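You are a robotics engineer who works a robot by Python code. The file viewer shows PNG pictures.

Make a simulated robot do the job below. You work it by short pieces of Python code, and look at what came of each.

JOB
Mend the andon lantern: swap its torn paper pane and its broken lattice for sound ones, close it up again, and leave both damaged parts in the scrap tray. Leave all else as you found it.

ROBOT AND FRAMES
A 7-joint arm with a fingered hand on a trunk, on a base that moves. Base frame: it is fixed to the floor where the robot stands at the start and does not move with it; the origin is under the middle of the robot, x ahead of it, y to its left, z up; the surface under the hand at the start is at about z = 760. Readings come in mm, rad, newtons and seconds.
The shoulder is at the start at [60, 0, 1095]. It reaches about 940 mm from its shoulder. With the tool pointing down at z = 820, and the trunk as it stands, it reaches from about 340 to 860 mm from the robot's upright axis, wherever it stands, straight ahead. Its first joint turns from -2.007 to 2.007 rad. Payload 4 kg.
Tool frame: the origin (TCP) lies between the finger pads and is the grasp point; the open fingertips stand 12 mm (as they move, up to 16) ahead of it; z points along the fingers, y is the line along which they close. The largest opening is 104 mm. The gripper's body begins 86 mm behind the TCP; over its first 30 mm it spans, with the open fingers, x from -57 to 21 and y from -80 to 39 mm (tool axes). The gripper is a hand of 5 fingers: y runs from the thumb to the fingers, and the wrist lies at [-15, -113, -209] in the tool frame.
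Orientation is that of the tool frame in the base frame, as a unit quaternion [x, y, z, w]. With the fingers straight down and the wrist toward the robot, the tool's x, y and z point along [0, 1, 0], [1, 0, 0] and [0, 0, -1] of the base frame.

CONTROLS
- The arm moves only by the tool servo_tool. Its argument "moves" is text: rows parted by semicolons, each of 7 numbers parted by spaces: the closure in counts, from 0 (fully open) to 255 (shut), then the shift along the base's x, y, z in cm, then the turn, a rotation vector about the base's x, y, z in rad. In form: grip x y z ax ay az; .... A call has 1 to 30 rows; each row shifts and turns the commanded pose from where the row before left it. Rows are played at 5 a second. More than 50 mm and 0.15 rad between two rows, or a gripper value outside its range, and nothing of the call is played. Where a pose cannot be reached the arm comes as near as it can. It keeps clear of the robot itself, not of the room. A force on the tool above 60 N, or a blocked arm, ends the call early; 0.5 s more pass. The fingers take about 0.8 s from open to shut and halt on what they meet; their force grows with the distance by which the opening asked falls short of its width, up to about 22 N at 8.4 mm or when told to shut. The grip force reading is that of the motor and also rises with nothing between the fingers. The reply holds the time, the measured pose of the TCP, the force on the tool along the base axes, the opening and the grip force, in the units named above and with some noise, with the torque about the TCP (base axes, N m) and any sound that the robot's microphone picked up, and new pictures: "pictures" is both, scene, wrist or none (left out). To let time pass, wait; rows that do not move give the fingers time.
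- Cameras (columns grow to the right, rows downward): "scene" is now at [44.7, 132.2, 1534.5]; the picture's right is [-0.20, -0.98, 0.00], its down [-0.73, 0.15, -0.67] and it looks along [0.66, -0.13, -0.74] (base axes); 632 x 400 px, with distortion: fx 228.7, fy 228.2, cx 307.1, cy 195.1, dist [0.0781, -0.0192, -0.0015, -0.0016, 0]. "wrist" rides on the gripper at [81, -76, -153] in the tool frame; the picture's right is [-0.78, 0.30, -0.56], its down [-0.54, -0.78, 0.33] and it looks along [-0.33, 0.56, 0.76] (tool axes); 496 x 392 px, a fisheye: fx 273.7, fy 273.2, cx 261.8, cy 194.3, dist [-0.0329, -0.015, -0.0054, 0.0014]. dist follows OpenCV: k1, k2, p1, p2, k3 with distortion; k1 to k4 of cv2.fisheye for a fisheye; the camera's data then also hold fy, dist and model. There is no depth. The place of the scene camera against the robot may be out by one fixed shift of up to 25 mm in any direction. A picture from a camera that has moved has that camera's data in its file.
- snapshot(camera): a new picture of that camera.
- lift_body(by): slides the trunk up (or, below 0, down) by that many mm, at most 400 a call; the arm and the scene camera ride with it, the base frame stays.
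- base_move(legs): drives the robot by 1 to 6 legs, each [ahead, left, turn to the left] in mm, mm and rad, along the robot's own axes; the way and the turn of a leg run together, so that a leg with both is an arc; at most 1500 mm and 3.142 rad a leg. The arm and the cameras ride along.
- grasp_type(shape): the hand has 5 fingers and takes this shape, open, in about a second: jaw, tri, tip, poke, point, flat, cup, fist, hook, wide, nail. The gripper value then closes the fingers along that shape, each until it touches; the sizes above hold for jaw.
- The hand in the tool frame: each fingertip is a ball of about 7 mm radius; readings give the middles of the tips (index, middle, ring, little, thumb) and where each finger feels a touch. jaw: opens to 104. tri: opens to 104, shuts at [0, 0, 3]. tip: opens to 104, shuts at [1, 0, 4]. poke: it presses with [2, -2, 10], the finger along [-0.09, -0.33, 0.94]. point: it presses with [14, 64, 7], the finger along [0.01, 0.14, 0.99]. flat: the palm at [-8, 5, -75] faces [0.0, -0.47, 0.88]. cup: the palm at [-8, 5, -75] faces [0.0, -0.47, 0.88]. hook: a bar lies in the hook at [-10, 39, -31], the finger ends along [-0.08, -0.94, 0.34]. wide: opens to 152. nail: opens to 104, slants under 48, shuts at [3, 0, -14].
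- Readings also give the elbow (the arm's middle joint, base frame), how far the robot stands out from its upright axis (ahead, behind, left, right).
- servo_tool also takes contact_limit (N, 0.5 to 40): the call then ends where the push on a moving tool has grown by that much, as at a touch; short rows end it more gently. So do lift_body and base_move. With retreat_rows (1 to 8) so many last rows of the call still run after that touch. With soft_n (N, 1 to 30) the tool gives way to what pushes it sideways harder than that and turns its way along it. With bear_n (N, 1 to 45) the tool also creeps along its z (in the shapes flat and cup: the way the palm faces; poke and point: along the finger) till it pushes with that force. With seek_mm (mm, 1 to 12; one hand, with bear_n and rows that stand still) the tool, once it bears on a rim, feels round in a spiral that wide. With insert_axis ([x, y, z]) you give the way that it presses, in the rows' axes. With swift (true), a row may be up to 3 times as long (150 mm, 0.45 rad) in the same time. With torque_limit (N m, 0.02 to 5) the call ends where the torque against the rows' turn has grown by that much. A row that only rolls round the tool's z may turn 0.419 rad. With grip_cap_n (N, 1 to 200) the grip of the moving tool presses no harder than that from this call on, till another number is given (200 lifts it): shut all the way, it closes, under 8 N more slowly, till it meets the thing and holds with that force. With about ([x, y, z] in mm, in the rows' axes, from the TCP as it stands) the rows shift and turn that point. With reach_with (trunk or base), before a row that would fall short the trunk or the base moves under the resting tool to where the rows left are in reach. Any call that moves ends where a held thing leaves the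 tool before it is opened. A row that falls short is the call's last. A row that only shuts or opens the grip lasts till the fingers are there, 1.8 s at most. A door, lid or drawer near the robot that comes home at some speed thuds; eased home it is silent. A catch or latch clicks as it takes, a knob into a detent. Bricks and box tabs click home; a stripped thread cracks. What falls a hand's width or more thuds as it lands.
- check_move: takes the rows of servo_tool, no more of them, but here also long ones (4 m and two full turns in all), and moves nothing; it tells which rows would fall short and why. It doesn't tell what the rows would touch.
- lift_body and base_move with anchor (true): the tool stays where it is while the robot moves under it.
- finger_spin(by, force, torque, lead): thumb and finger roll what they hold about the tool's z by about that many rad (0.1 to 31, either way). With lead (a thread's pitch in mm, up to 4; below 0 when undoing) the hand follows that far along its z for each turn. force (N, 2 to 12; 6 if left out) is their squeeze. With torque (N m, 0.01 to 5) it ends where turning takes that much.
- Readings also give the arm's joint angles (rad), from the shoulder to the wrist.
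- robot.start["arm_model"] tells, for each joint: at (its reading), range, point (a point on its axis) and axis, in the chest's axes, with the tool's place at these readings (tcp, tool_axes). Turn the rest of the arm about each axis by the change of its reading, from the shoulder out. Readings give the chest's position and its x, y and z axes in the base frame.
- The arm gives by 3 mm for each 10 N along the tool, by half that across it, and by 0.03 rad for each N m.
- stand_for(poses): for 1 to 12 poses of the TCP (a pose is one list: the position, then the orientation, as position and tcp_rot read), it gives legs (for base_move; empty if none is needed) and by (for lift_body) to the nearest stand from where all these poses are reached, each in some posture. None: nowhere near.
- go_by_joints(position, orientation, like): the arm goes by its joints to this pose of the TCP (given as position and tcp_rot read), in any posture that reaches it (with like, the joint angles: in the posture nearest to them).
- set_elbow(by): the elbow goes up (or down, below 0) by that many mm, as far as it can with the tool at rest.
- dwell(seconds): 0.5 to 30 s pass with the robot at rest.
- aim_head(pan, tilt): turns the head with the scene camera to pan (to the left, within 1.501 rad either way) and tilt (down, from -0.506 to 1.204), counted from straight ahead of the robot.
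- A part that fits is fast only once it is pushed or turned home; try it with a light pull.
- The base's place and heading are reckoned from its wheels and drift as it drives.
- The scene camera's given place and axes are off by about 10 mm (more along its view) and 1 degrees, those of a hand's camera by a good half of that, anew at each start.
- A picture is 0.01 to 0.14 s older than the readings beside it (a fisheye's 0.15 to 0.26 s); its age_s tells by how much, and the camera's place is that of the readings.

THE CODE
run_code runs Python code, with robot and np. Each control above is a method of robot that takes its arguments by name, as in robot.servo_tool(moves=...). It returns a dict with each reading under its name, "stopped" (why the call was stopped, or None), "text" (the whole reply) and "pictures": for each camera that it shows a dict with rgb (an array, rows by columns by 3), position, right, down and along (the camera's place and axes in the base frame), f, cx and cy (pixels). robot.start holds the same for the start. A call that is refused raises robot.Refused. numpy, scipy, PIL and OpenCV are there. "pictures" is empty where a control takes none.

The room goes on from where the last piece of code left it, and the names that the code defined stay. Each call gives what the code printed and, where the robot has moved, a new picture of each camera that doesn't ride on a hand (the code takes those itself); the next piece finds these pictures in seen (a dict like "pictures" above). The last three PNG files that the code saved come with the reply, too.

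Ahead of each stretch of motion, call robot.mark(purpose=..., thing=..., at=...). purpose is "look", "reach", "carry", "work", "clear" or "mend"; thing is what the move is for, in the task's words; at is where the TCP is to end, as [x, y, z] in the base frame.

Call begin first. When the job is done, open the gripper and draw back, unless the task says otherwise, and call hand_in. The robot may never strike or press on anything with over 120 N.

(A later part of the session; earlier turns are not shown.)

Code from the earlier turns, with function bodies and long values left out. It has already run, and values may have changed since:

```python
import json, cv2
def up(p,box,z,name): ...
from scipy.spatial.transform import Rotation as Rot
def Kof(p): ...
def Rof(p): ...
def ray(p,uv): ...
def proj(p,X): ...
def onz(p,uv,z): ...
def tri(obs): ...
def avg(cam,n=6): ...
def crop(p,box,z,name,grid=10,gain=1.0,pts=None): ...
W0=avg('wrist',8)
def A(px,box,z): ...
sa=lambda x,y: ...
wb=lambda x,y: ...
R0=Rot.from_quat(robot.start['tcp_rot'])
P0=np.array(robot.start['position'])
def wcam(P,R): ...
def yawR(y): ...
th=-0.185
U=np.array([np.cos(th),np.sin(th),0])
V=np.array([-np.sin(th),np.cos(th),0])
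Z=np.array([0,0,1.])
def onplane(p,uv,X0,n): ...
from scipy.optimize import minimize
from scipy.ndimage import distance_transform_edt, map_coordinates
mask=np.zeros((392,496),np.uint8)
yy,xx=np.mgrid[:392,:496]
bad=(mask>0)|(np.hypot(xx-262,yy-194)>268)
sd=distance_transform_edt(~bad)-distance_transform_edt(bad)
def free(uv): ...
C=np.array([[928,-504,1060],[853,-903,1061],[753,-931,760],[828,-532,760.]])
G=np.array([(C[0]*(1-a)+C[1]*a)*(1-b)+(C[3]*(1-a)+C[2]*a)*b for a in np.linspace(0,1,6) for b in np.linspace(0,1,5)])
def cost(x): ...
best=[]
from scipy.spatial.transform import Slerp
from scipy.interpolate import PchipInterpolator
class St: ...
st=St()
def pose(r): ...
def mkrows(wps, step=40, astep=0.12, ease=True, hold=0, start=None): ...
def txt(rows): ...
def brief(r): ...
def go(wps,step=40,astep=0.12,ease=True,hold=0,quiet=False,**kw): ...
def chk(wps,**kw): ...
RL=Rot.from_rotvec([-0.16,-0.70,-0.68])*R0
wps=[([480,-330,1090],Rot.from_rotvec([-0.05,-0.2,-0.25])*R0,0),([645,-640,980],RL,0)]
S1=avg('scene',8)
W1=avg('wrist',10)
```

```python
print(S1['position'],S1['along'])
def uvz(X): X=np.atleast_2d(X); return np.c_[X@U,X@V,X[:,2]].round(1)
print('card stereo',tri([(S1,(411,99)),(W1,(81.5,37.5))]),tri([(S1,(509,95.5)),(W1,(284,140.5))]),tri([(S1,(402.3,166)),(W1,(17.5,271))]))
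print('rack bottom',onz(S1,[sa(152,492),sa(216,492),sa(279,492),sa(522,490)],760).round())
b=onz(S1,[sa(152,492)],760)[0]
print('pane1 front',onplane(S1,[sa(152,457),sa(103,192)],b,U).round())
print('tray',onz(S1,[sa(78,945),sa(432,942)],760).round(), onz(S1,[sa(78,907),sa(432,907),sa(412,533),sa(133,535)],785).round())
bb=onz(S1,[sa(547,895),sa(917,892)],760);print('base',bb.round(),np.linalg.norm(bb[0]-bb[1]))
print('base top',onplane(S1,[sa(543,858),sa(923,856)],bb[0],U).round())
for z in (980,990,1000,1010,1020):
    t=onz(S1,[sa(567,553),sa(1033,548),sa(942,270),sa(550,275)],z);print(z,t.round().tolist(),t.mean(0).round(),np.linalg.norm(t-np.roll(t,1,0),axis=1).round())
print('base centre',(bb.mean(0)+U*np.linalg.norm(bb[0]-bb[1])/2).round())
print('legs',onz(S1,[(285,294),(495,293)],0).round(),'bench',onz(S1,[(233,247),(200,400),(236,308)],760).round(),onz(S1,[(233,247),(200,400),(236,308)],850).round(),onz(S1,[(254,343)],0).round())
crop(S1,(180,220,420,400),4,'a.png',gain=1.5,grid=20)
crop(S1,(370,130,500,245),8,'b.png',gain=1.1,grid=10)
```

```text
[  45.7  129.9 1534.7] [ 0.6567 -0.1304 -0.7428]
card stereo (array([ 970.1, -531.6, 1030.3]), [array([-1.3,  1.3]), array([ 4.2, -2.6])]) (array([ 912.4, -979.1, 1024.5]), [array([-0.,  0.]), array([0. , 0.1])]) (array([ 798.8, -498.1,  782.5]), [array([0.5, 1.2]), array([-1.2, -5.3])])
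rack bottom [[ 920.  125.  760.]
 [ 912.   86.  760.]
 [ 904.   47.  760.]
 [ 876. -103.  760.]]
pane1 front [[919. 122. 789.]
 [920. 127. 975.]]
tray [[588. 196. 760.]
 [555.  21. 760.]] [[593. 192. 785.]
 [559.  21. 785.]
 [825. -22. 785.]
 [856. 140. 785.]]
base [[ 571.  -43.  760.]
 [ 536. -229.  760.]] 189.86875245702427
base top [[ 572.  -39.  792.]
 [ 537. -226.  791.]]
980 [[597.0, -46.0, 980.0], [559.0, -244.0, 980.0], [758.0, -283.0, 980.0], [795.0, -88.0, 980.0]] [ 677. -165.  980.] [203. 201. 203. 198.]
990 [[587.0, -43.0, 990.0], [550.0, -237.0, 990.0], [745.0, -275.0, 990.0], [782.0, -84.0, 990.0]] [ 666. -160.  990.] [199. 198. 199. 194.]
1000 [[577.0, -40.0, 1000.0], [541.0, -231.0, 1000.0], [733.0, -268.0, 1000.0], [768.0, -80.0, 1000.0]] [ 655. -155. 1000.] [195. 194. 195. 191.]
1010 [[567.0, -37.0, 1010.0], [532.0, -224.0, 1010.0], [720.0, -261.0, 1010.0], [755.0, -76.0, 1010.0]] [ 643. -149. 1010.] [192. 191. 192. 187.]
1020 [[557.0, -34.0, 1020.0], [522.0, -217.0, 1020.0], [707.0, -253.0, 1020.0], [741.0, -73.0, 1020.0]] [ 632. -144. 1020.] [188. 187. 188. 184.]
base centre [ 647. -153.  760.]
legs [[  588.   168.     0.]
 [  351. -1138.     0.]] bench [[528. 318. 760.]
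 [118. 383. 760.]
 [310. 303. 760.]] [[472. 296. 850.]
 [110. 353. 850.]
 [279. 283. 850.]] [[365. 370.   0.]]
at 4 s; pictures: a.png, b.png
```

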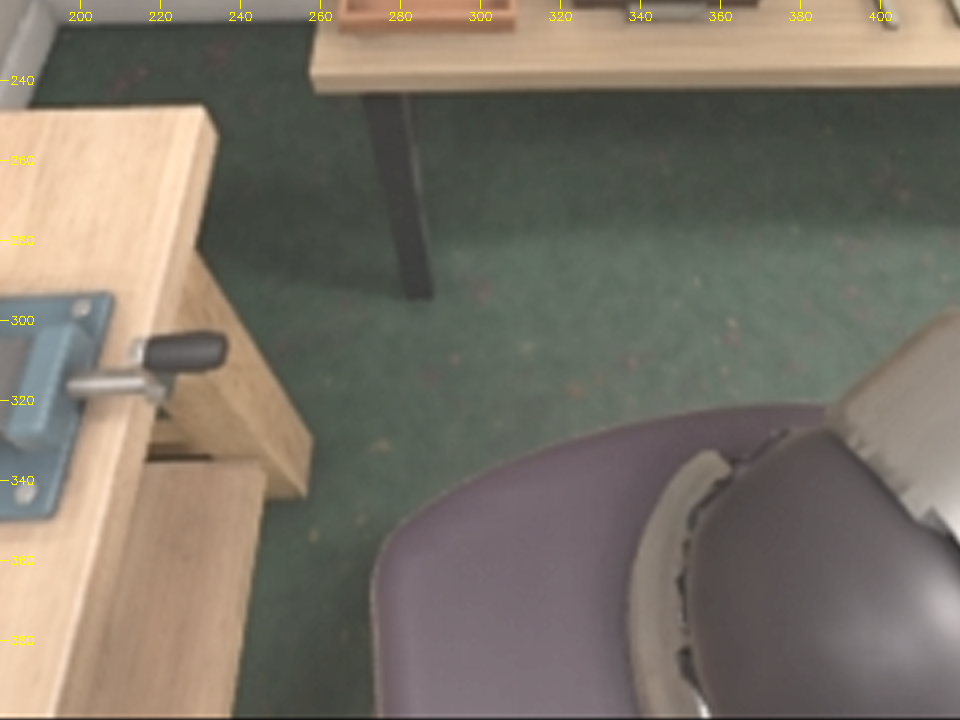

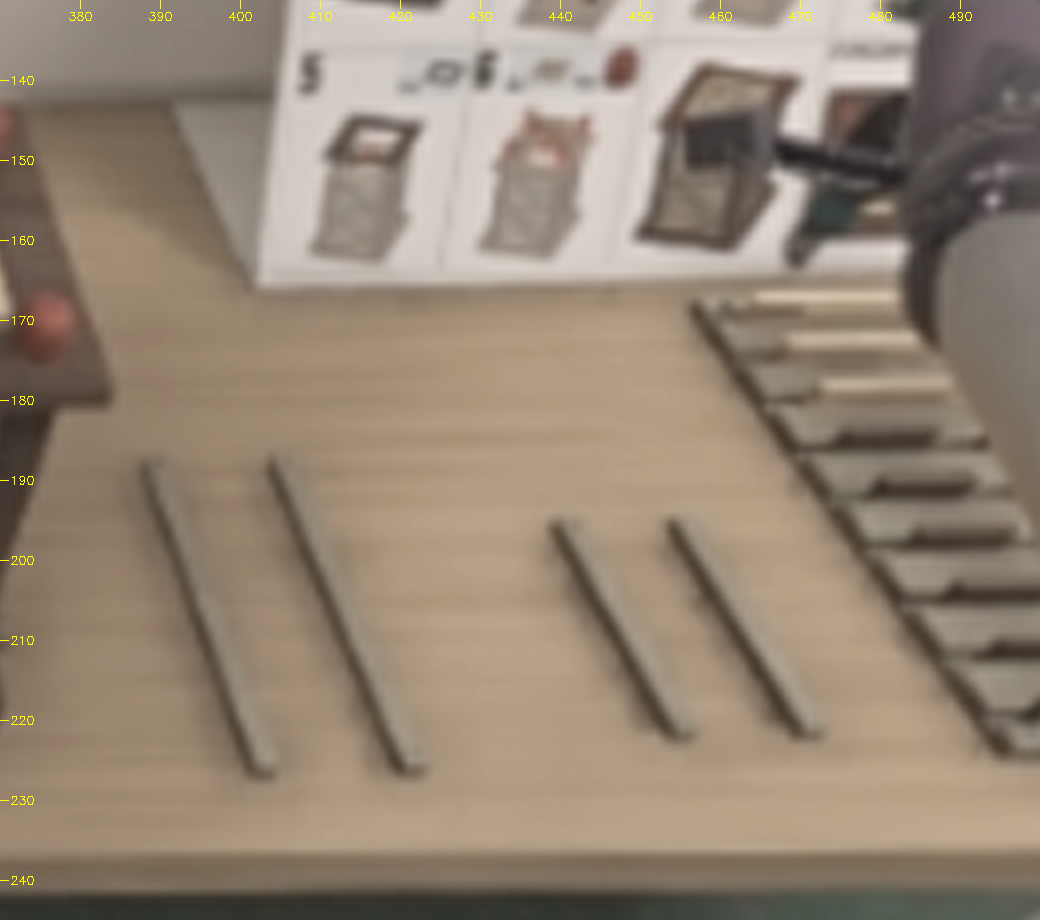

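```python
from scipy.optimize import least_squares
AM=robot.start['arm_model']; q0=np.array(AM['at']); QL=np.array(AM['range']); PT=np.array(AM['point']); AX=np.array(AM['axis']);AX/=np.linalg.norm(AX,axis=1)[:,None]
T0=np.array(AM['tcp']); RT0=Rot.from_matrix(np.array(AM['tool_axes']).T).as_matrix()
def rod(a,t):
    K=np.array([[0,-a[2],a[1]],[a[2],0,-a[0]],[-a[1],a[0],0]]);return np.eye(3)+np.sin(t)*K+(1-np.cos(t))*K@K
def fk(q):
    R=np.eye(3);t=np.zeros(3);pts=[]
    for i in range(7):
        pts.append(R@PT[i]+t); Ri=rod(AX[i],q[i]-q0[i]); ti=PT[i]-Ri@PT[i]; t=R@ti+t; R=R@Ri
    return R@T0+t,R@RT0,np.array(pts)
def ik(P,R,chest,hd,seed=None,n=10):
    Rc=rod([0,0,1],hd); p=Rc.T@(np.array(P)-chest); M=Rc.T@R.as_matrix(); out=[]
    mid=QL.mean(1);hw=(QL[:,1]-QL[:,0])/2
    for i in range(n):
        s=seed if (i==0 and seed is not None) else mid+hw*np.random.RandomState(i).uniform(-.7,.7,7)
        def f(q):
            a,b,_=fk(q); return np.r_[(a-p),200*Rot.from_matrix(b@M.T).as_rotvec(),1.0*((q-mid)/hw)**3]
        o=least_squares(f,np.clip(s,QL[:,0]+1e-3,QL[:,1]-1e-3),bounds=(QL[:,0],QL[:,1]),max_nfev=60)
        e=np.linalg.norm(o.fun[:6]); out.append((round(e,1),np.min(hw-abs(o.x-mid)),o.x))
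    out.sort(key=lambda t:(t[0]>1.5,-t[1] if t[0]<=1.5 else t[0])); return out
def X(u,v,z): return U*u+V*v+Z*z
def ori(yaw,pitch=0,roll=0): # yaw about z from table frame; pitch>0: fingers swing to +U ; roll>0: fingers swing to +V
    return Rot.from_rotvec(U*roll)*Rot.from_rotvec(-V*pitch)*yawR(th+yaw)
keys={'lantern thumb near':(X(594,-30,995),ori(0)),'lantern thumb near up':(X(594,-30,1215),ori(0)),
'lantern thumb far':(X(594,-30,995),ori(np.pi)),'lantern thumb far up':(X(594,-30,1215),ori(np.pi)),
'rack1':(X(935,292,965),ori(np.pi/2)),'rack1 up':(X(935,292,1020),ori(np.pi/2)),'tray':(X(590,210,815),ori(np.pi,1.3)),'short':(X(640,-498,785),ori(0))}
for ub,vb in ((150,40),(200,40),(230,0)):
    print('base',ub,vb)
    for k,(P,R) in keys.items():
        o=ik(P,R,X(ub,vb,1095),th,n=5)[0]; print('  ',k,o[0],round(o[1],2),o[2].round(2))
print(robot.stand_for(poses=[list(P)+list(R.as_quat()) for P,R in keys.values()])['text'])
```

```text
base 150 40
   lantern thumb near 0.0 0.41 [-0.96  0.37 -1.42  2.24  1.33  0.58 -1.42]
   lantern thumb near up 0.0 0.41 [-1.25  0.62 -2.15  1.8   1.03  1.31 -0.96]
   lantern thumb far 0.0 0.17 [-0.61  1.01 -1.26  1.5  -2.6  -1.84 -0.73]
   lantern thumb far up 48.0 0.0 [ 0.66  0.37  0.78  1.31 -0.21  2.01 -3.  ]
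   rack1 37.1 0.0 [-0.18  1.45  0.45  0.03  0.19  1.39 -1.38]
   rack1 up 42.1 0.0 [-0.18  1.38  0.44  0.03  0.2   1.43 -1.34]
   tray 0.0 0.4 [ 0.26  1.38  1.02  2.25  0.76 -1.37  2.22]
   short 0.0 0.76 [ 1.06  1.33  0.03  0.79  0.75  0.82 -1.53]
base 200 40
   lantern thumb near 0.0 0.28 [-1.15  0.59 -1.78  2.38  1.47  0.85 -1.55]
   lantern thumb near up 0.0 0.22 [-1.28  0.72 -2.34  1.91  1.07  1.45 -1.08]
   lantern thumb far 0.0 0.23 [-0.73  0.99 -1.36  1.69 -2.61 -1.78 -0.82]
   lantern thumb far up 42.1 0.0 [ 0.93  0.29  1.02  1.46 -0.2   2.01 -3.  ]
   rack1 5.8 0.0 [-0.19  1.44  0.54  0.03  0.1   1.5  -1.35]
   rack1 up 11.1 0.0 [-0.19  1.37  0.52  0.03  0.11  1.55 -1.31]
   tray 0.0 0.3 [ 0.16  1.38  0.99  2.35  0.77 -1.47  2.38]
   short 0.0 0.92 [ 0.93  1.3  -0.42  0.95  1.27  0.98 -1.8 ]
base 230 0
   lantern thumb near 0.0 0.17 [-1.31  0.9  -1.97  2.49  1.54  1.1  -1.47]
   lantern thumb near up 0.0 0.08 [-1.4   0.84 -2.48  1.98  1.07  1.54 -1.05]
   lantern thumb far 0.0 0.3 [ 0.9   0.77  1.21  1.81 -0.45  1.71 -2.61]
   lantern thumb far up 35.7 0.0 [ 0.92  0.18  1.03  1.54 -0.09  2.01 -3.  ]
   rack1 0.0 0.32 [-0.15  1.32  0.67  0.36 -0.03  1.33 -1.28]
   rack1 up 0.1 0.14 [-0.21  1.31  0.63  0.18  0.    1.48 -1.24]
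   tray 0.0 0.35 [-0.08  1.33  0.97  2.31  0.9  -1.49  2.53]
   short 0.0 1.01 [ 0.85  1.21 -0.51  1.22  1.44  0.99 -1.99]
legs: [[375.0, -375.0, 0.0], [0.0, 0.0, 0.262]]
by: 100.0
at 4 s; pictures: scene
```

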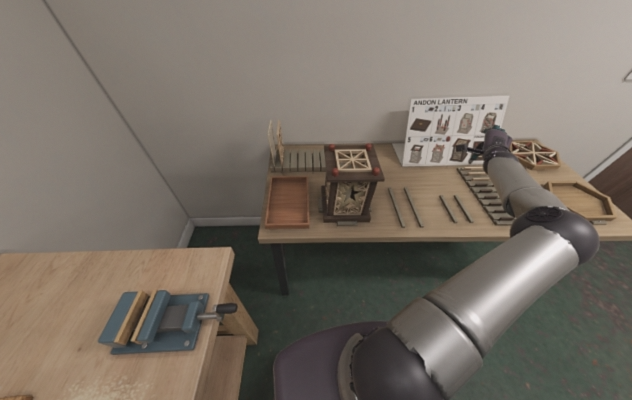

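```python
import time
keys={'near':(X(594,-30,995),ori(0)),'nearUp':(X(594,-30,1215),ori(0)),
'far':(X(594,-30,995),ori(np.pi)),'farUp':(X(594,-30,1215),ori(np.pi)),
'rackUp':(X(935,292,1010),ori(np.pi/2)),'tray':(X(590,210,815),ori(np.pi,1.3)),'short':(X(640,-498,785),ori(0)),'side':(X(662,-120,1002),ori(np.pi/2,0,0.9))}
t0=time.time()
for ub,vb in ((190,40),(225,40)):
  for zc in (1150,1250,1350):
    print('base',ub,vb,zc,[(k,)+tuple(np.round(ik(P,R,X(ub,vb,zc),th,n=4)[0][:2],2)) for k,(P,R) in keys.items()].__repr__().replace('np.float64',''))
print(time.time()-t0)
```

```text
base 190 40 1150 [('near', (0.0), (0.25)), ('nearUp', (0.0), (0.33)), ('far', (0.0), (0.31)), ('farUp', (15.2), (0.0)), ('rackUp', (11.4), (0.0)), ('tray', (0.0), (0.41)), ('short', (0.0), (0.81)), ('side', (0.0), (0.28))]
base 190 40 1250 [('near', (0.0), (0.24)), ('nearUp', (0.0), (0.4)), ('far', (0.0), (0.44)), ('farUp', (0.0), (0.1)), ('rackUp', (9.7), (0.0)), ('tray', (0.0), (0.54)), ('short', (0.0), (0.56)), ('side', (0.0), (0.24))]
base 190 40 1350 [('near', (0.0), (0.35)), ('nearUp', (0.0), (0.26)), ('far', (0.0), (0.56)), ('farUp', (0.0), (0.27)), ('rackUp', (17.1), (0.0)), ('tray', (0.0), (0.55)), ('short', (10.0), (0.0)), ('side', (0.0), (0.16))]
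base 225 40 1150 [('near', (0.0), (0.15)), ('nearUp', (0.0), (0.21)), ('far', (0.0), (0.35)), ('farUp', (10.5), (0.0)), ('rackUp', (0.0), (0.4)), ('tray', (0.0), (0.35)), ('short', (0.0), (0.91)), ('side', (0.0), (0.3))]
base 225 40 1250 [('near', (0.0), (0.15)), ('nearUp', (0.0), (0.32)), ('far', (0.0), (0.49)), ('farUp', (0.0), (0.13)), ('rackUp', (0.0), (0.44)), ('tray', (0.0), (0.52)), ('short', (0.0), (0.68)), ('side', (0.0), (0.28))]
base 225 40 1350 [('near', (0.0), (0.27)), ('nearUp', (0.0), (0.17)), ('far', (0.0), (0.63)), ('farUp', (0.0), (0.32)), ('rackUp', (0.0), (0.26)), ('tray', (0.0), (0.53)), ('short', (0.7), (0.0)), ('side', (0.0), (0.21))]
23.00765109062195
at 4 s; pictures: none, as the robot has not moved
```

```python
Ra=yawR(0.75); Pa=np.array([372,-200,985.])
p=wcam(Pa,Ra); L=np.array([[567,-37,1010],[532,-224,1010],[720,-261,1010],[755,-76,1010],[571,-43,760],[536,-229,760],[722,-264,760]])
print(proj(p,L).round(),free(proj(p,L)).round(),p['position'])
wps=[([500,-450,1000],None,0),(Pa,Ra,0)]
wps[0]=([490,-450,995],Slerp([0,1],Rot.concatenate([RL,Ra]))(0.45),0)
chk(wps)
```

```text
[[339.  68.]
 [395. 209.]
 [440. 201.]
 [401. 104.]
 [243. 154.]
 [266. 255.]
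 [335. 239.]] [ 68. -27.   8.  59.  43.  38.   3.] [ 260.57770474 -193.53065081 1138.20535121]
15 every row is in reach
fingertips at the last pose, as now bent (base frame): [[409.0, -156.0, 983.0], [421.0, -168.0, 982.0], [433.0, -181.0, 986.0], [442.0, -193.0, 1005.0], [328.0, -241.0, 983.0]]
at 4 s; pictures: scene
```

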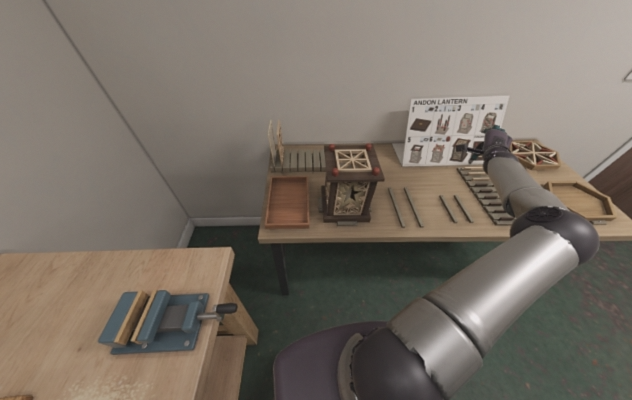

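```python
Ra=yawR(0.7); Pa=np.array([365,-275,985.])
robot.mark(purpose='reach',thing='front right red cap of the lantern',at=[564,-206,1030])
r=go([([490,-460,995],Slerp([0,1],Rot.concatenate([RL,Ra]))(0.45),0),(Pa,Ra,0)])
W2=avg('wrist',8)
r=robot.lift_body(by=135); brief(r)
W3=avg('wrist',8); S3=avg('scene',6)
crop(W2,(140,20,460,300),4,'a.png',grid=20,gain=1.3)
crop(W3,(140,20,460,300),4,'b.png',grid=20,gain=1.3)
```

```text
time_s: 8.0 | position: [364.2, -275.3, 987.9] | tcp_rot: [0.422, 0.907, -0.001, -0.001] | ft_force: [0.0, 0.8, 0.0] | wrist_torque: [0.01, -0.04, 0.02] | grip_width: 103.6 | finger_force: 0.0 | fingertips: [[5.6, 57.7, 3.2], [-12.0, 59.1, 3.5], [-28.4, 59.4, -0.1], [-43.7, 57.5, -19.5], [0.8, -59.4, 2.1]] | joint angles: [1.939, 1.178, 1.562, 1.796, -0.648, 1.091, -1.025] | elbow: [-58.4, -303.2, 1230.5] | joints allow a turn about the tool's z of: [0.0, -2.269]
   err [-0.8 -0.3  2.9] [-0.001  0.003 -0.   ] stopped: None rows 15
time_s: 10.3 | position: [363.7, -274.4, 1122.4] | tcp_rot: [0.421, 0.907, 0.0, -0.001] | ft_force: [-0.4, -0.3, -0.5] | wrist_torque: [0.03, 0.0, -0.03] | grip_width: 103.6 | finger_force: 0.0 | fingertips: [[5.6, 57.7, 3.2], [-12.0, 59.1, 3.5], [-28.4, 59.4, -0.1], [-43.7, 57.5, -19.5], [0.8, -59.4, 2.1]] | joint angles: [1.939, 1.182, 1.569, 1.792, -0.649, 1.098, -1.019] | elbow: [-57.7, -302.3, 1362.7]
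at 10 s; pictures: scene, a.png, b.png
```

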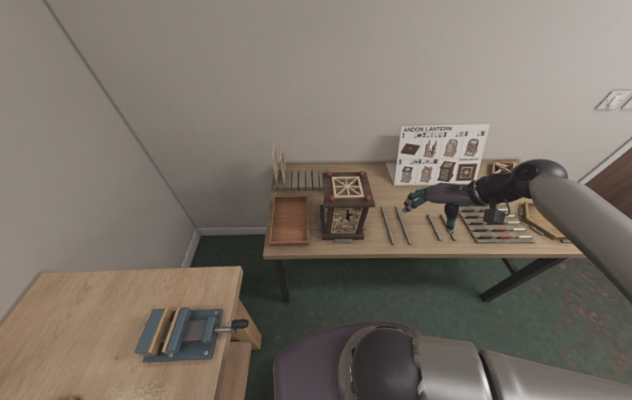

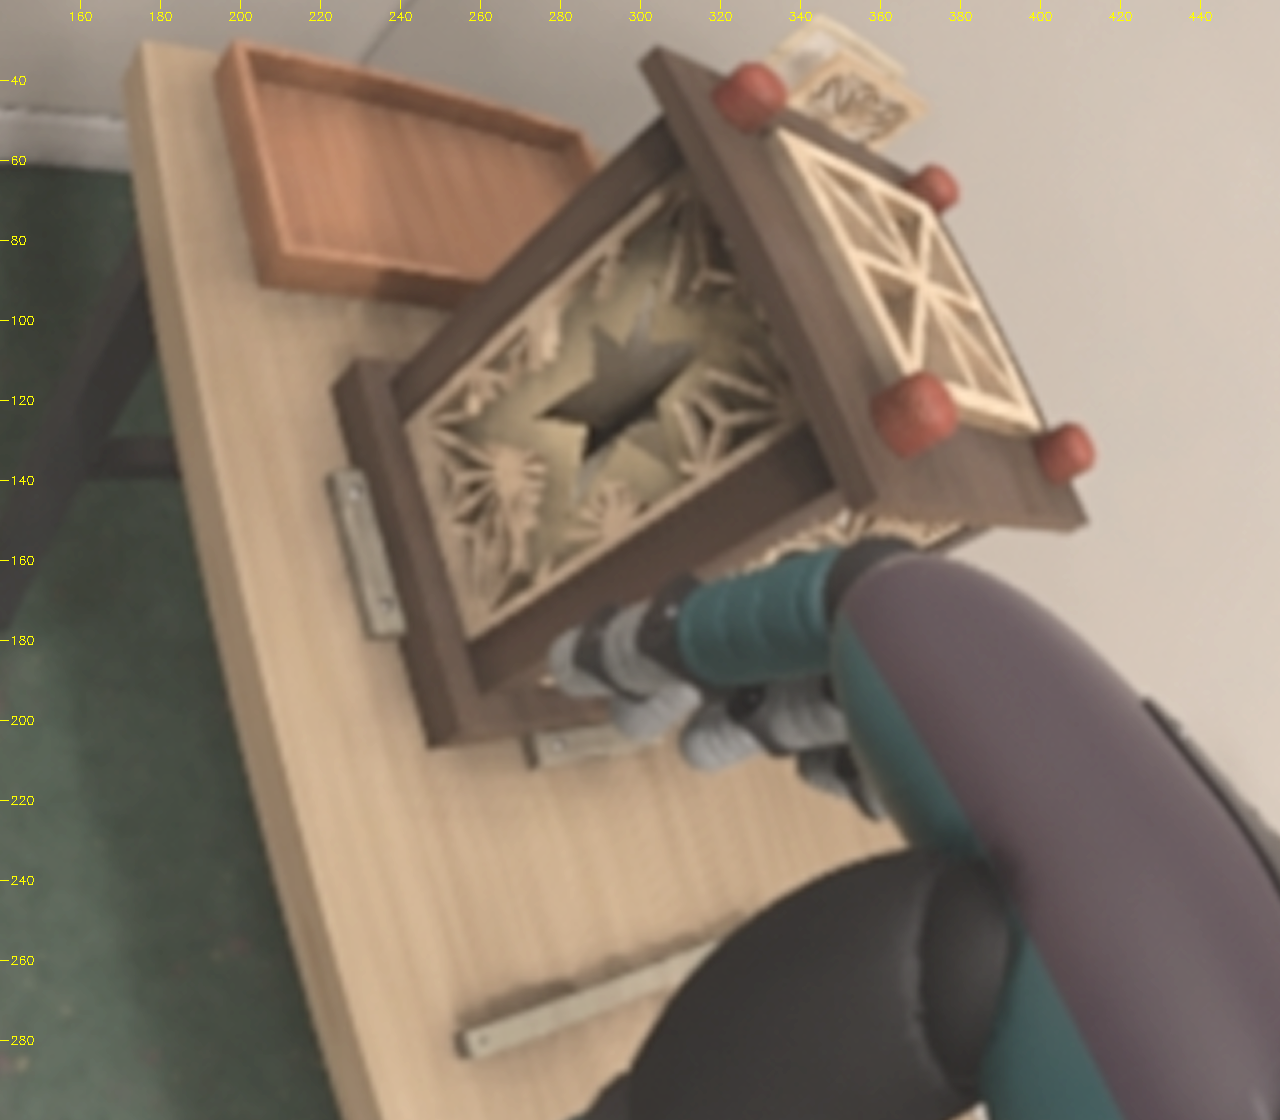

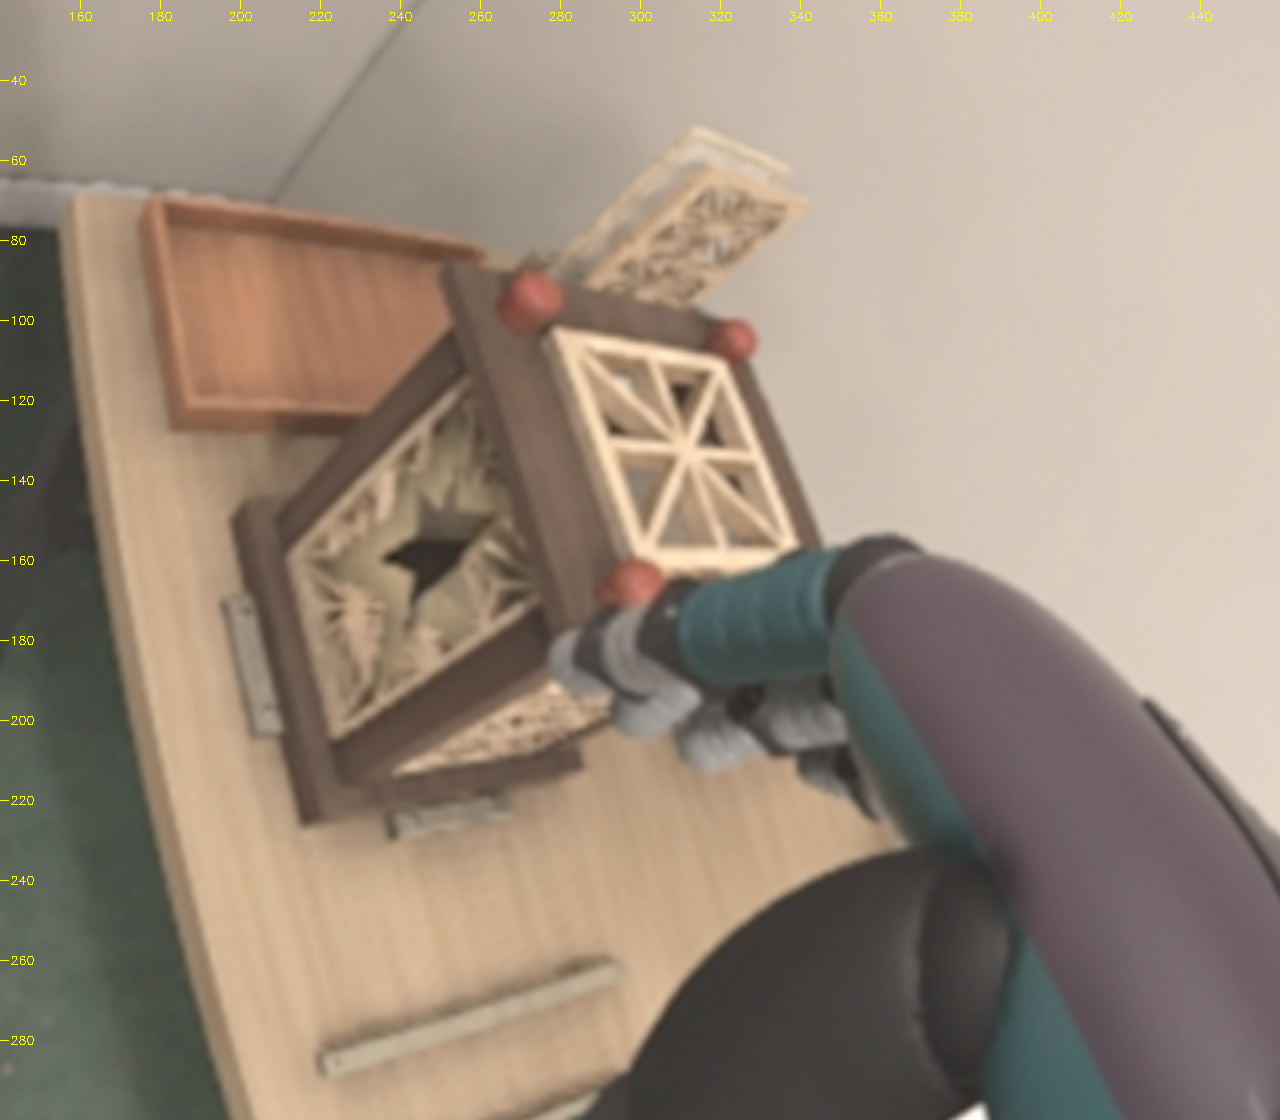

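```python
c2=lambda x,y:A((x,y),(140,20),4)
obs={
'topFL':[(W0,wb(243,580)),(W2,c2(657,46)),(W3,c2(455,265)),(S1,sa(567,553))],
'topFR':[(W0,wb(745,1005)),(W2,c2(878,497)),(S1,sa(1033,548))],
'topBL':[(W0,wb(553,301)),(S1,sa(550,275))],
'topBR':[(W2,c2(1089,520)),(S1,sa(942,270))],
'latFL':[(W0,wb(447,567)),(W2,c2(777,126)),(W3,c2(553,329)),(S1,sa(662,478))],
'latBL':[(W0,wb(600,393)),(W2,c2(930,206)),(W3,c2(722,357)),(S1,sa(635,313))],
'latBR':[(W0,wb(815,617)),(W2,c2(1042,422)),(S1,sa(884,309))],
'latC':[(W0,wb(657,594)),(W2,c2(921,283)),(W3,c2(688,450)),(S1,sa(777,390))],
'capFL':[(W0,wb(398,560)),(W2,c2(750,96)),(W3,c2(531,301)),(S1,sa(640,494))],
'capBL':[(W0,wb(591,358)),(W2,c2(933,189)),(W3,c2(733,341)),(S1,sa(612,295))],
'capFR':[(W0,wb(738,882)),(W2,c2(915,414)),(S1,sa(968,485))],
'capBR':[(W0,wb(846,614)),(W2,c2(1066,453)),(S1,sa(907,289))],
'baseFR':[(W0,wb(385,1091)),(W2,c2(428,748)),(W3,c2(303,826)),(S1,sa(917,892))],
'paneBL':[(W0,wb(168,850)),(W2,c2(404,425)),(W3,c2(287,557)),(S1,sa(626,836))],
'paneBR':[(W0,wb(358,1007)),(W2,c2(470,640)),(W3,c2(334,739)),(S1,sa(846,834))],
'trayFL':[(W2,c2(238,42)),(W3,c2(157,198)),(S1,sa(78,907))],
'trayFR':[(W2,c2(281,258)),(W3,c2(187,409)),(S1,sa(432,907))],
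'sp1F':[(W2,c2(822,16)),(W3,c2(697,127)),(S1,sa(103,192))],
'sp2F':[(W2,c2(838,53)),(W3,c2(712,165)),(S1,sa(176,192))],
'sp1B':[(W2,c2(905,70)),(W3,c2(791,169)),(S1,sa(124,75))],
'sp2B':[(W2,c2(928,106)),(W3,c2(808,204)),(S1,sa(190,75))],
}
for k,o in obs.items():
    ow=[x for x in o if x[0] is not S1]
    a=tri(o); print(k,uvz(a[0]),[e.tolist() for e in a[1]], ('W only',uvz(tri(ow)[0]).tolist()) if len(ow)>1 else '')
```

```text
topFL [[564.8  61.1 997.7]] [[2.6, -9.5], [-0.2, 0.7], [-0.5, -1.2], [1.9, 2.5]] ('W only', [[556.3, 54.0, 1001.9]])
topFR [[ 562.7 -125.5 1004.1]] [[0.2, -2.8], [2.2, -0.8], [0.6, 1.5]] ('W only', [[559.2, -126.6, 1003.4]])
topBL [[806.4  60.6 966.7]] [[3.2, -1.4], [-0.6, 1.5]] 
topBR [[ 757.9 -121.9 1001.7]] [[3.4, 0.8], [-1.1, 1.4]] 
latFL [[ 598.9   22.6 1010.2]] [[-0.3, -4.4], [1.3, 0.5], [1.1, -0.8], [0.9, 2.1]] ('W only', [[593.1, 19.3, 1011.6]])
latBL [[ 712.1   25.1 1009.8]] [[-0.2, -3.6], [1.1, 0.0], [1.6, 0.2], [0.4, 2.2]] ('W only', [[703.5, 21.8, 1011.4]])
latBR [[ 708.4  -87.2 1013.5]] [[0.7, -3.2], [2.5, 0.5], [0.0, 2.1]] ('W only', [[700.3, -87.5, 1013.3]])
latC [[ 655.6  -32.7 1009.8]] [[0.3, -3.7], [1.9, 0.2], [0.8, -0.2], [0.4, 2.2]] ('W only', [[649.9, -34.4, 1010.3]])
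capFL [[ 588.2   33.3 1011.5]] [[0.5, -4.9], [1.1, 0.0], [0.5, -0.2], [0.8, 2.0]] ('W only', [[583.1, 30.2, 1012.8]])
capBL [[ 722.    35.7 1012.4]] [[0.5, -3.7], [1.4, 0.5], [1.0, -0.1], [0.3, 2.3]] ('W only', [[713.6, 32.6, 1013.7]])
capFR [[ 588. -101. 1014.]] [[1.6, -3.4], [2.3, -0.5], [0.2, 2.1]] ('W only', [[583.8, -101.7, 1012.8]])
capBR [[ 723.9  -99.3 1013.6]] [[0.5, -2.3], [2.9, 0.6], [-0.3, 2.0]] ('W only', [[716.8, -98.8, 1012.9]])
baseFR [[ 558.8 -125.5  771. ]] [[-1.5, -0.6], [1.7, -0.0], [0.1, -0.4], [0.8, 0.6]] ('W only', [[556.8, -126.5, 773.1]])
paneBL [[575.8  20.7 791.4]] [[-0.1, -2.3], [1.3, -0.0], [0.2, -0.8], [0.9, 1.5]] ('W only', [[572.2, 18.2, 793.7]])
paneBR [[574.7 -87.3 796.8]] [[-0.1, -1.1], [1.2, -0.3], [-0.0, -0.4], [0.5, 0.9]] ('W only', [[573.0, -88.1, 797.1]])
trayFL [[540.6 296.2 783.2]] [[1.6, 0.4], [1.0, -1.5], [0.3, 1.8]] ('W only', [[529.3, 277.5, 796.0]])
trayFR [[538.5 121.9 783. ]] [[2.0, -0.2], [1.0, -1.0], [0.3, 1.7]] ('W only', [[533.8, 118.7, 784.5]])
sp1F [[885.6 297.8 963.6]] [[1.3, 0.0], [1.3, -0.3], [-0.4, 1.8]] ('W only', [[879.9, 295.6, 962.1]])
sp2F [[884.5 259.6 960.7]] [[2.4, 0.0], [1.4, -0.3], [-0.6, 2.5]] ('W only', [[887.7, 266.1, 953.8]])
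sp1B [[999.8 297.5 964.4]] [[2.0, 0.5], [1.0, -0.7], [-0.5, 2.1]] ('W only', [[994.4, 296.8, 961.5]])
sp2B [[1001.   259.7  963.1]] [[1.8, 0.4], [1.4, -0.6], [-0.6, 2.3]] ('W only', [[992.6, 257.2, 961.0]])
at 10 s; pictures: none, as the robot has not moved
```

```python
r=robot.base_move(legs=[[216,19,-0.181]]); print(r['text'])
st.P,st.R=pose(r); st.last=r
W4=avg('wrist',8); S4=avg('scene',8)
crop(W4,(100,20,420,330),3.6,'a.png',grid=20,gain=1.3)
crop(S4,(240,150,480,330),5,'b.png',grid=20,gain=1.3)
```

```text
time_s: 12.3
position: [525.7, -342.1, 1122.6]
tcp_rot: [0.504, 0.863, 0.001, -0.002]
ft_force: [-0.1, 0.1, -0.1]
wrist_torque: [-0.02, 0.01, 0.01]
grip_width: 103.6
finger_force: 0.0
shape: jaw
fingertips: [[5.6, 57.7, 3.2], [-12.0, 59.1, 3.5], [-28.4, 59.4, -0.1], [-43.7, 57.5, -19.5], [0.8, -59.4, 2.1]]
joint angles: [1.939, 1.182, 1.571, 1.792, -0.649, 1.1, -1.019]
elbow: [108.4, -290.5, 1360.4]
trunk travel left (down, up): [-809.0, 181.0]
robot x, y, heading: [219.9, -4.0, -0.181]
stands out: [446.0, 276.0, 276.0, 422.0]
chest position: [219.5, -5.1, 1228.6]
chest axes: [[0.9825, -0.1863, -0.0004], [0.1863, 0.9825, 0.001], [0.0002, -0.001, 1.0]]
head pan, tilt: [-0.197, 0.836]
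at 12 s; pictures: scene, a.png, b.png
```

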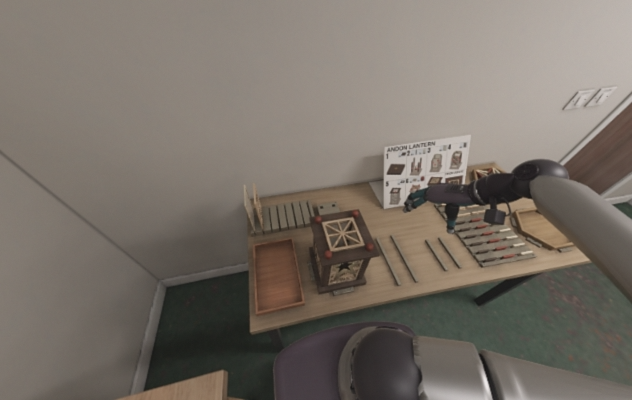

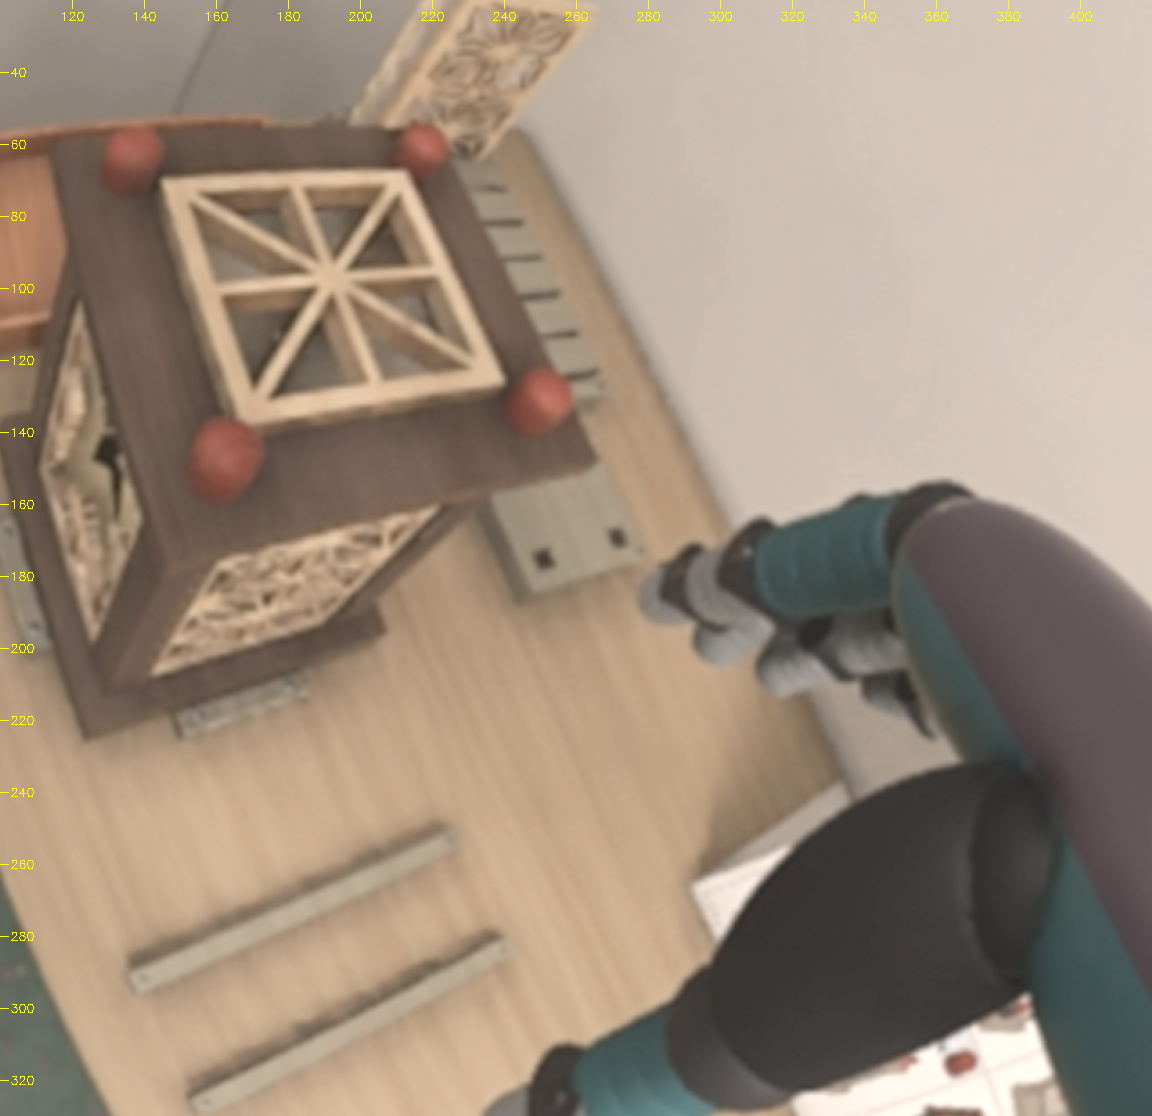

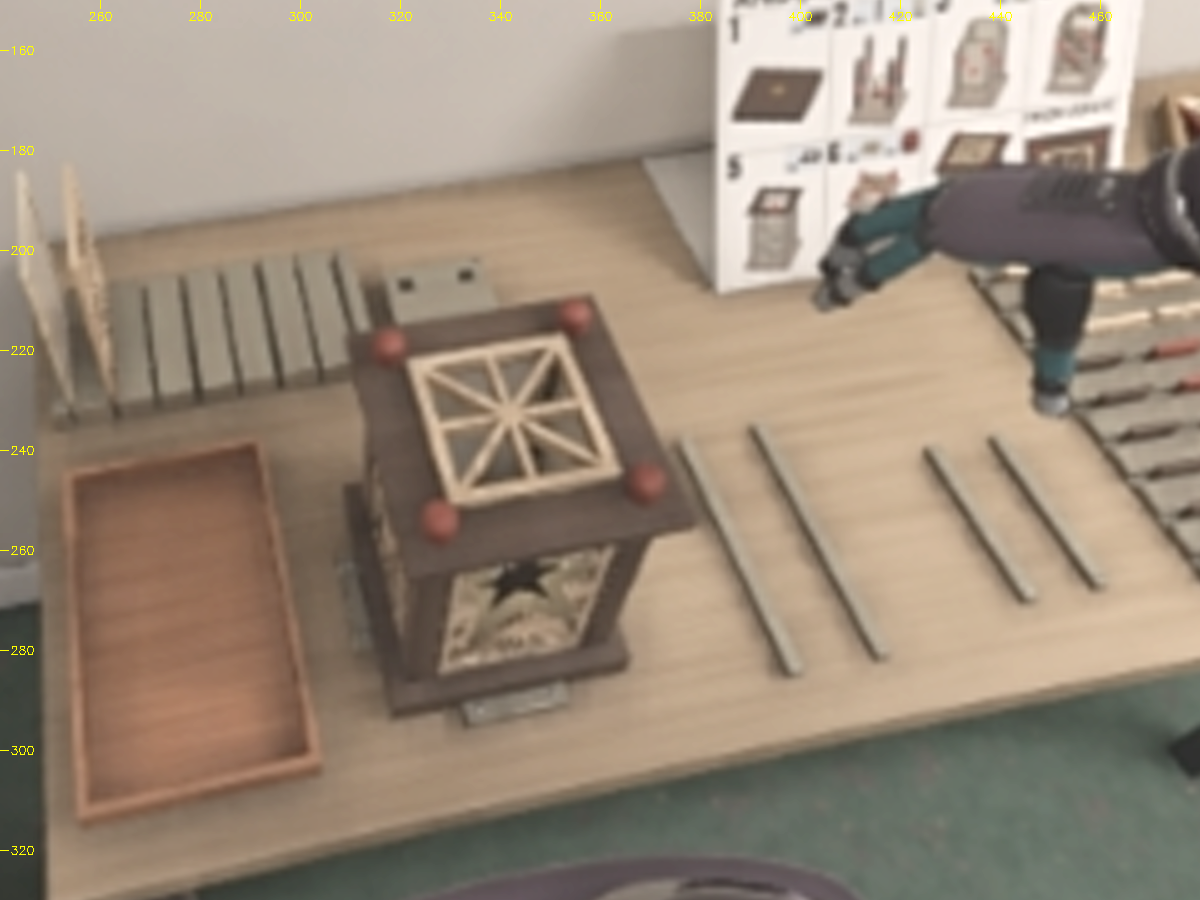

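```python
c4=lambda x,y:A((x,y),(100,20),3.6); s4=lambda x,y:A((x,y),(240,150),5)
views={'W0':(W0,0),'W2':(W2,0),'W3':(W3,0),'S1':(S1,0),'W4':(W4,1),'S4':(S4,1)}
OB=[]
for k,o in obs.items():
    for p,uv in o:
        OB.append((k,[n for n,(q,_) in views.items() if q is p][0],uv))
for k,uv in {'topFL':(52,144),'topFR':(165,568),'topBR':(597,460),'latFL':(161,180),'latBL':(408,169),'latBR':(505,378),'latFR':(243,426),'latC':(333,279),
 'capFL':(133,159),'capBL':(421,151),'capFR':(226,458),'capBR':(538,401),'baseFR':(85,741),'baseBR':(386,631),'paneBL':(41,467),'paneBR':(93,641)}.items(): OB.append((k,'W4',c4(*uv)))
for k,uv in {'topFL':(411,574),'topFR':(696,523),'topBR':(591,293),'topBL':(350,335),'latFL':(452,506),'latBL':(406,359),'latBR':(562,333),'latFR':(622,474),'latC':(510,415),
 'capFL':(440,522),'capBL':(389,346),'capFR':(646,483),'capBR':(576,316),'baseFR':(628,668),'baseFL':(394,716),'paneBL':(441,673),'paneBR':(579,647),'trayFL':(79,809),'trayFR':(318,757),
 'sp1B':(21,172),'sp2B':(68,165)}.items(): OB.append((k,'S4',s4(*uv)))
OB+=[('baseFL','S1',sa(547,895)),('baseFL','W0',wb(72,838)),('latFR','S1',sa(934,475)),('baseBR','W3',c2(585,768))]
SG={'FL':(-1,1),'FR':(-1,-1),'BL':(1,1),'BR':(1,-1),'C':(0,0)}
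LP=dict(cu=652,cv=-34,yaw=0,a=93,zt=1003,b=56,zl=1011,c=66,zc=1013,ab=93,zb=765,pu=78,pv=54,zp=795)
def LX(L,du,dv,z):
    c,s=np.cos(L['yaw']),np.sin(L['yaw']); return X(L['cu']+c*du-s*dv,L['cv']+s*du+c*dv,z)
def mpt(k,L):
    for pre,h,z in (('top','a','zt'),('lat','b','zl'),('cap','c','zc'),('base','ab','zb')):
        if k.startswith(pre) and k[len(pre):] in SG:
            s=SG[k[len(pre):]]; return LX(L,s[0]*L[h],s[1]*L[h],L[z])
    if k=='paneBL': return LX(L,-L['pu'],L['pv'],L['zp'])
    if k=='paneBR': return LX(L,-L['pu'],-L['pv'],L['zp'])
    return None
CAL={'fisheye':np.zeros(6),'radial':np.zeros(6),'drift':np.zeros(3)}
def fix(p,old=False,cal=None,extra=None):
    cal=cal or CAL; e=cal[p['model']]; 
    if extra is not None: e=e+extra
    M=Rof(p); q=dict(p); pos=p['position']+M.T@e[:3]; M=Rot.from_rotvec(e[3:]).as_matrix()@M
    if old:
        d=cal['drift']; Rz=rod([0,0,1],d[2]); c=np.array([220,0,0.]); pos=Rz@(pos-c)+c+[d[0],d[1],0]; M=M@Rz.T
    q['position']=pos; q['right'],q['down'],q['along']=M; return q
FING=[]
def BA(verbose=True):
    global CAL,LP,FP
    fr=sorted({k for k,_,_ in OB if mpt(k,LP) is None}); fr=[k for k in fr if sum(o[0]==k for o in OB)>1]
    f0=[tri([(fix(views[v][0],views[v][1]==0),uv) for kk,v,uv in OB if kk==k])[0] for k in fr]
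    lk=list(LP); vn=list(views); sc=np.array([1,1,1,.001,.001,.001])
    x0=np.r_[np.zeros(15),[LP[k] for k in lk],np.ravel(f0),np.zeros(6*len(vn))]
    def un(x):
        cal={'fisheye':x[:6]*sc,'radial':x[6:12]*sc,'drift':x[12:15]*[1,1,.001]}
        L=dict(zip(lk,x[15:15+len(lk)])); i=15+len(lk); F=dict(zip(fr,x[i:i+3*len(fr)].reshape(-1,3))); E=x[i+3*len(fr):].reshape(-1,6)
        return cal,L,F,E
    def res(x,det=False):
        cal,L,F,E=un(x); out=[];D=[]
        for j,v in enumerate(vn):
            oo=[(k,uv) for k,vv,uv in OB if vv==v and (k in F or mpt(k,L) is not None)]
            if not oo: continue
            p=fix(views[v][0],views[v][1]==0,cal,E[j]*sc)
            e=proj(p,[F[k] if k in F else mpt(k,L) for k,_ in oo])-np.array([uv for _,uv in oo])
            w=np.array([0.5 if k.startswith('cap') else 1 for k,_ in oo])[:,None]
            out.append((e*w).ravel()/0.6); D+=[(v,k,ee.round(1).tolist()) for (k,_),ee in zip(oo,e) if np.hypot(*ee)>1.3]
        pw=fix(W0,False,cal)
        for t,uv,s_ in FING: out.append((proj(pw,P0+R0.apply(t))[0]-uv)/s_)
        if det: return D
        return np.r_[np.concatenate(out),x[:3]/4,x[3:6]/7,x[6:9]/15,x[9:12]/14,x[12:14]/4,x[14]/6,(E/[.6,.6,.6,1.5,1.5,1.5]).ravel()]
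    o=least_squares(res,x0,loss='soft_l1',f_scale=2,x_scale='jac'); CAL,LP,FP,E=un(o.x)
    sd_=np.sqrt(np.diag(np.linalg.pinv(o.jac.T@o.jac)))
    if verbose:
        print({k:v.round(4).tolist() for k,v in CAL.items()}, sd_[:6].round(1)); print({k:(round(float(v),3 if k=='yaw' else 1),round(float(s),3 if k=='yaw' else 1)) for (k,v),s in zip(LP.items(),sd_[15:])})
        print({k:uvz(v)[0].tolist() for k,v in FP.items()}); print('cost',o.cost,len(OB),res(o.x,True))
BA()
tips=np.array(st.last['fingertips'])
crop(fix(W4),(220,140,400,360),5,'a.png',grid=10,pts=st.P+st.R.apply(tips),gain=1.3)
print(proj(W4,st.P+st.R.apply(tips)).round(1),proj(fix(W4),st.P+st.R.apply(tips)).round(1))
```

```text
{'fisheye': [-2.3613, -5.1539, -1.0858, 0.0084, 0.0037, 0.0018], 'radial': [14.084, 3.303, 20.9262, 0.009, 0.0097, 0.0122], 'drift': [-1.1541, -3.2769, -0.004]} [3.2 3.  3.5 3.9 3.1 4.7]
{'cu': (647.1, 2.5), 'cv': (-35.6, 2.7), 'yaw': (0.016, 0.006), 'a': (90.7, 0.6), 'zt': (1000.7, 4.6), 'b': (54.8, 0.4), 'zl': (1009.7, 4.6), 'c': (65.6, 0.6), 'zc': (1011.6, 4.6), 'ab': (92.7, 0.8), 'zb': (769.6, 5.9), 'pu': (77.0, 1.0), 'pv': (52.9, 0.6), 'zp': (792.5, 5.6)}
{'sp1B': [982.4, 285.1, 959.8], 'sp1F': [868.4, 283.2, 961.4], 'sp2B': [983.2, 247.5, 959.1], 'sp2F': [867.8, 247.1, 957.8], 'trayFL': [529.6, 280.3, 788.6], 'trayFR': [529.5, 113.5, 785.6]}
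cost 92.9324757577037 111 [('W0', 'topFL', [3.8, -1.7]), ('W0', 'baseFL', [-0.8, -1.5]), ('W2', 'baseFR', [1.9, 0.5]), ('W3', 'baseFR', [1.4, 0.1]), ('W3', 'baseBR', [-3.4, 2.1]), ('S1', 'topFL', [1.6, 0.3]), ('W4', 'topFR', [0.9, -1.2]), ('W4', 'baseBR', [-1.5, 2.8]), ('W4', 'paneBR', [0.3, 2.0])]
[[275.3 178.2]
 [291.7 189. ]
 [308.8 197.9]
 [337.4 201.9]
 [229.9 324.5]] [[279.2 182.5]
 [295.4 193. ]
 [312.3 201.8]
 [340.7 206.1]
 [234.8 328.4]]
at 12 s; pictures: a.png
```

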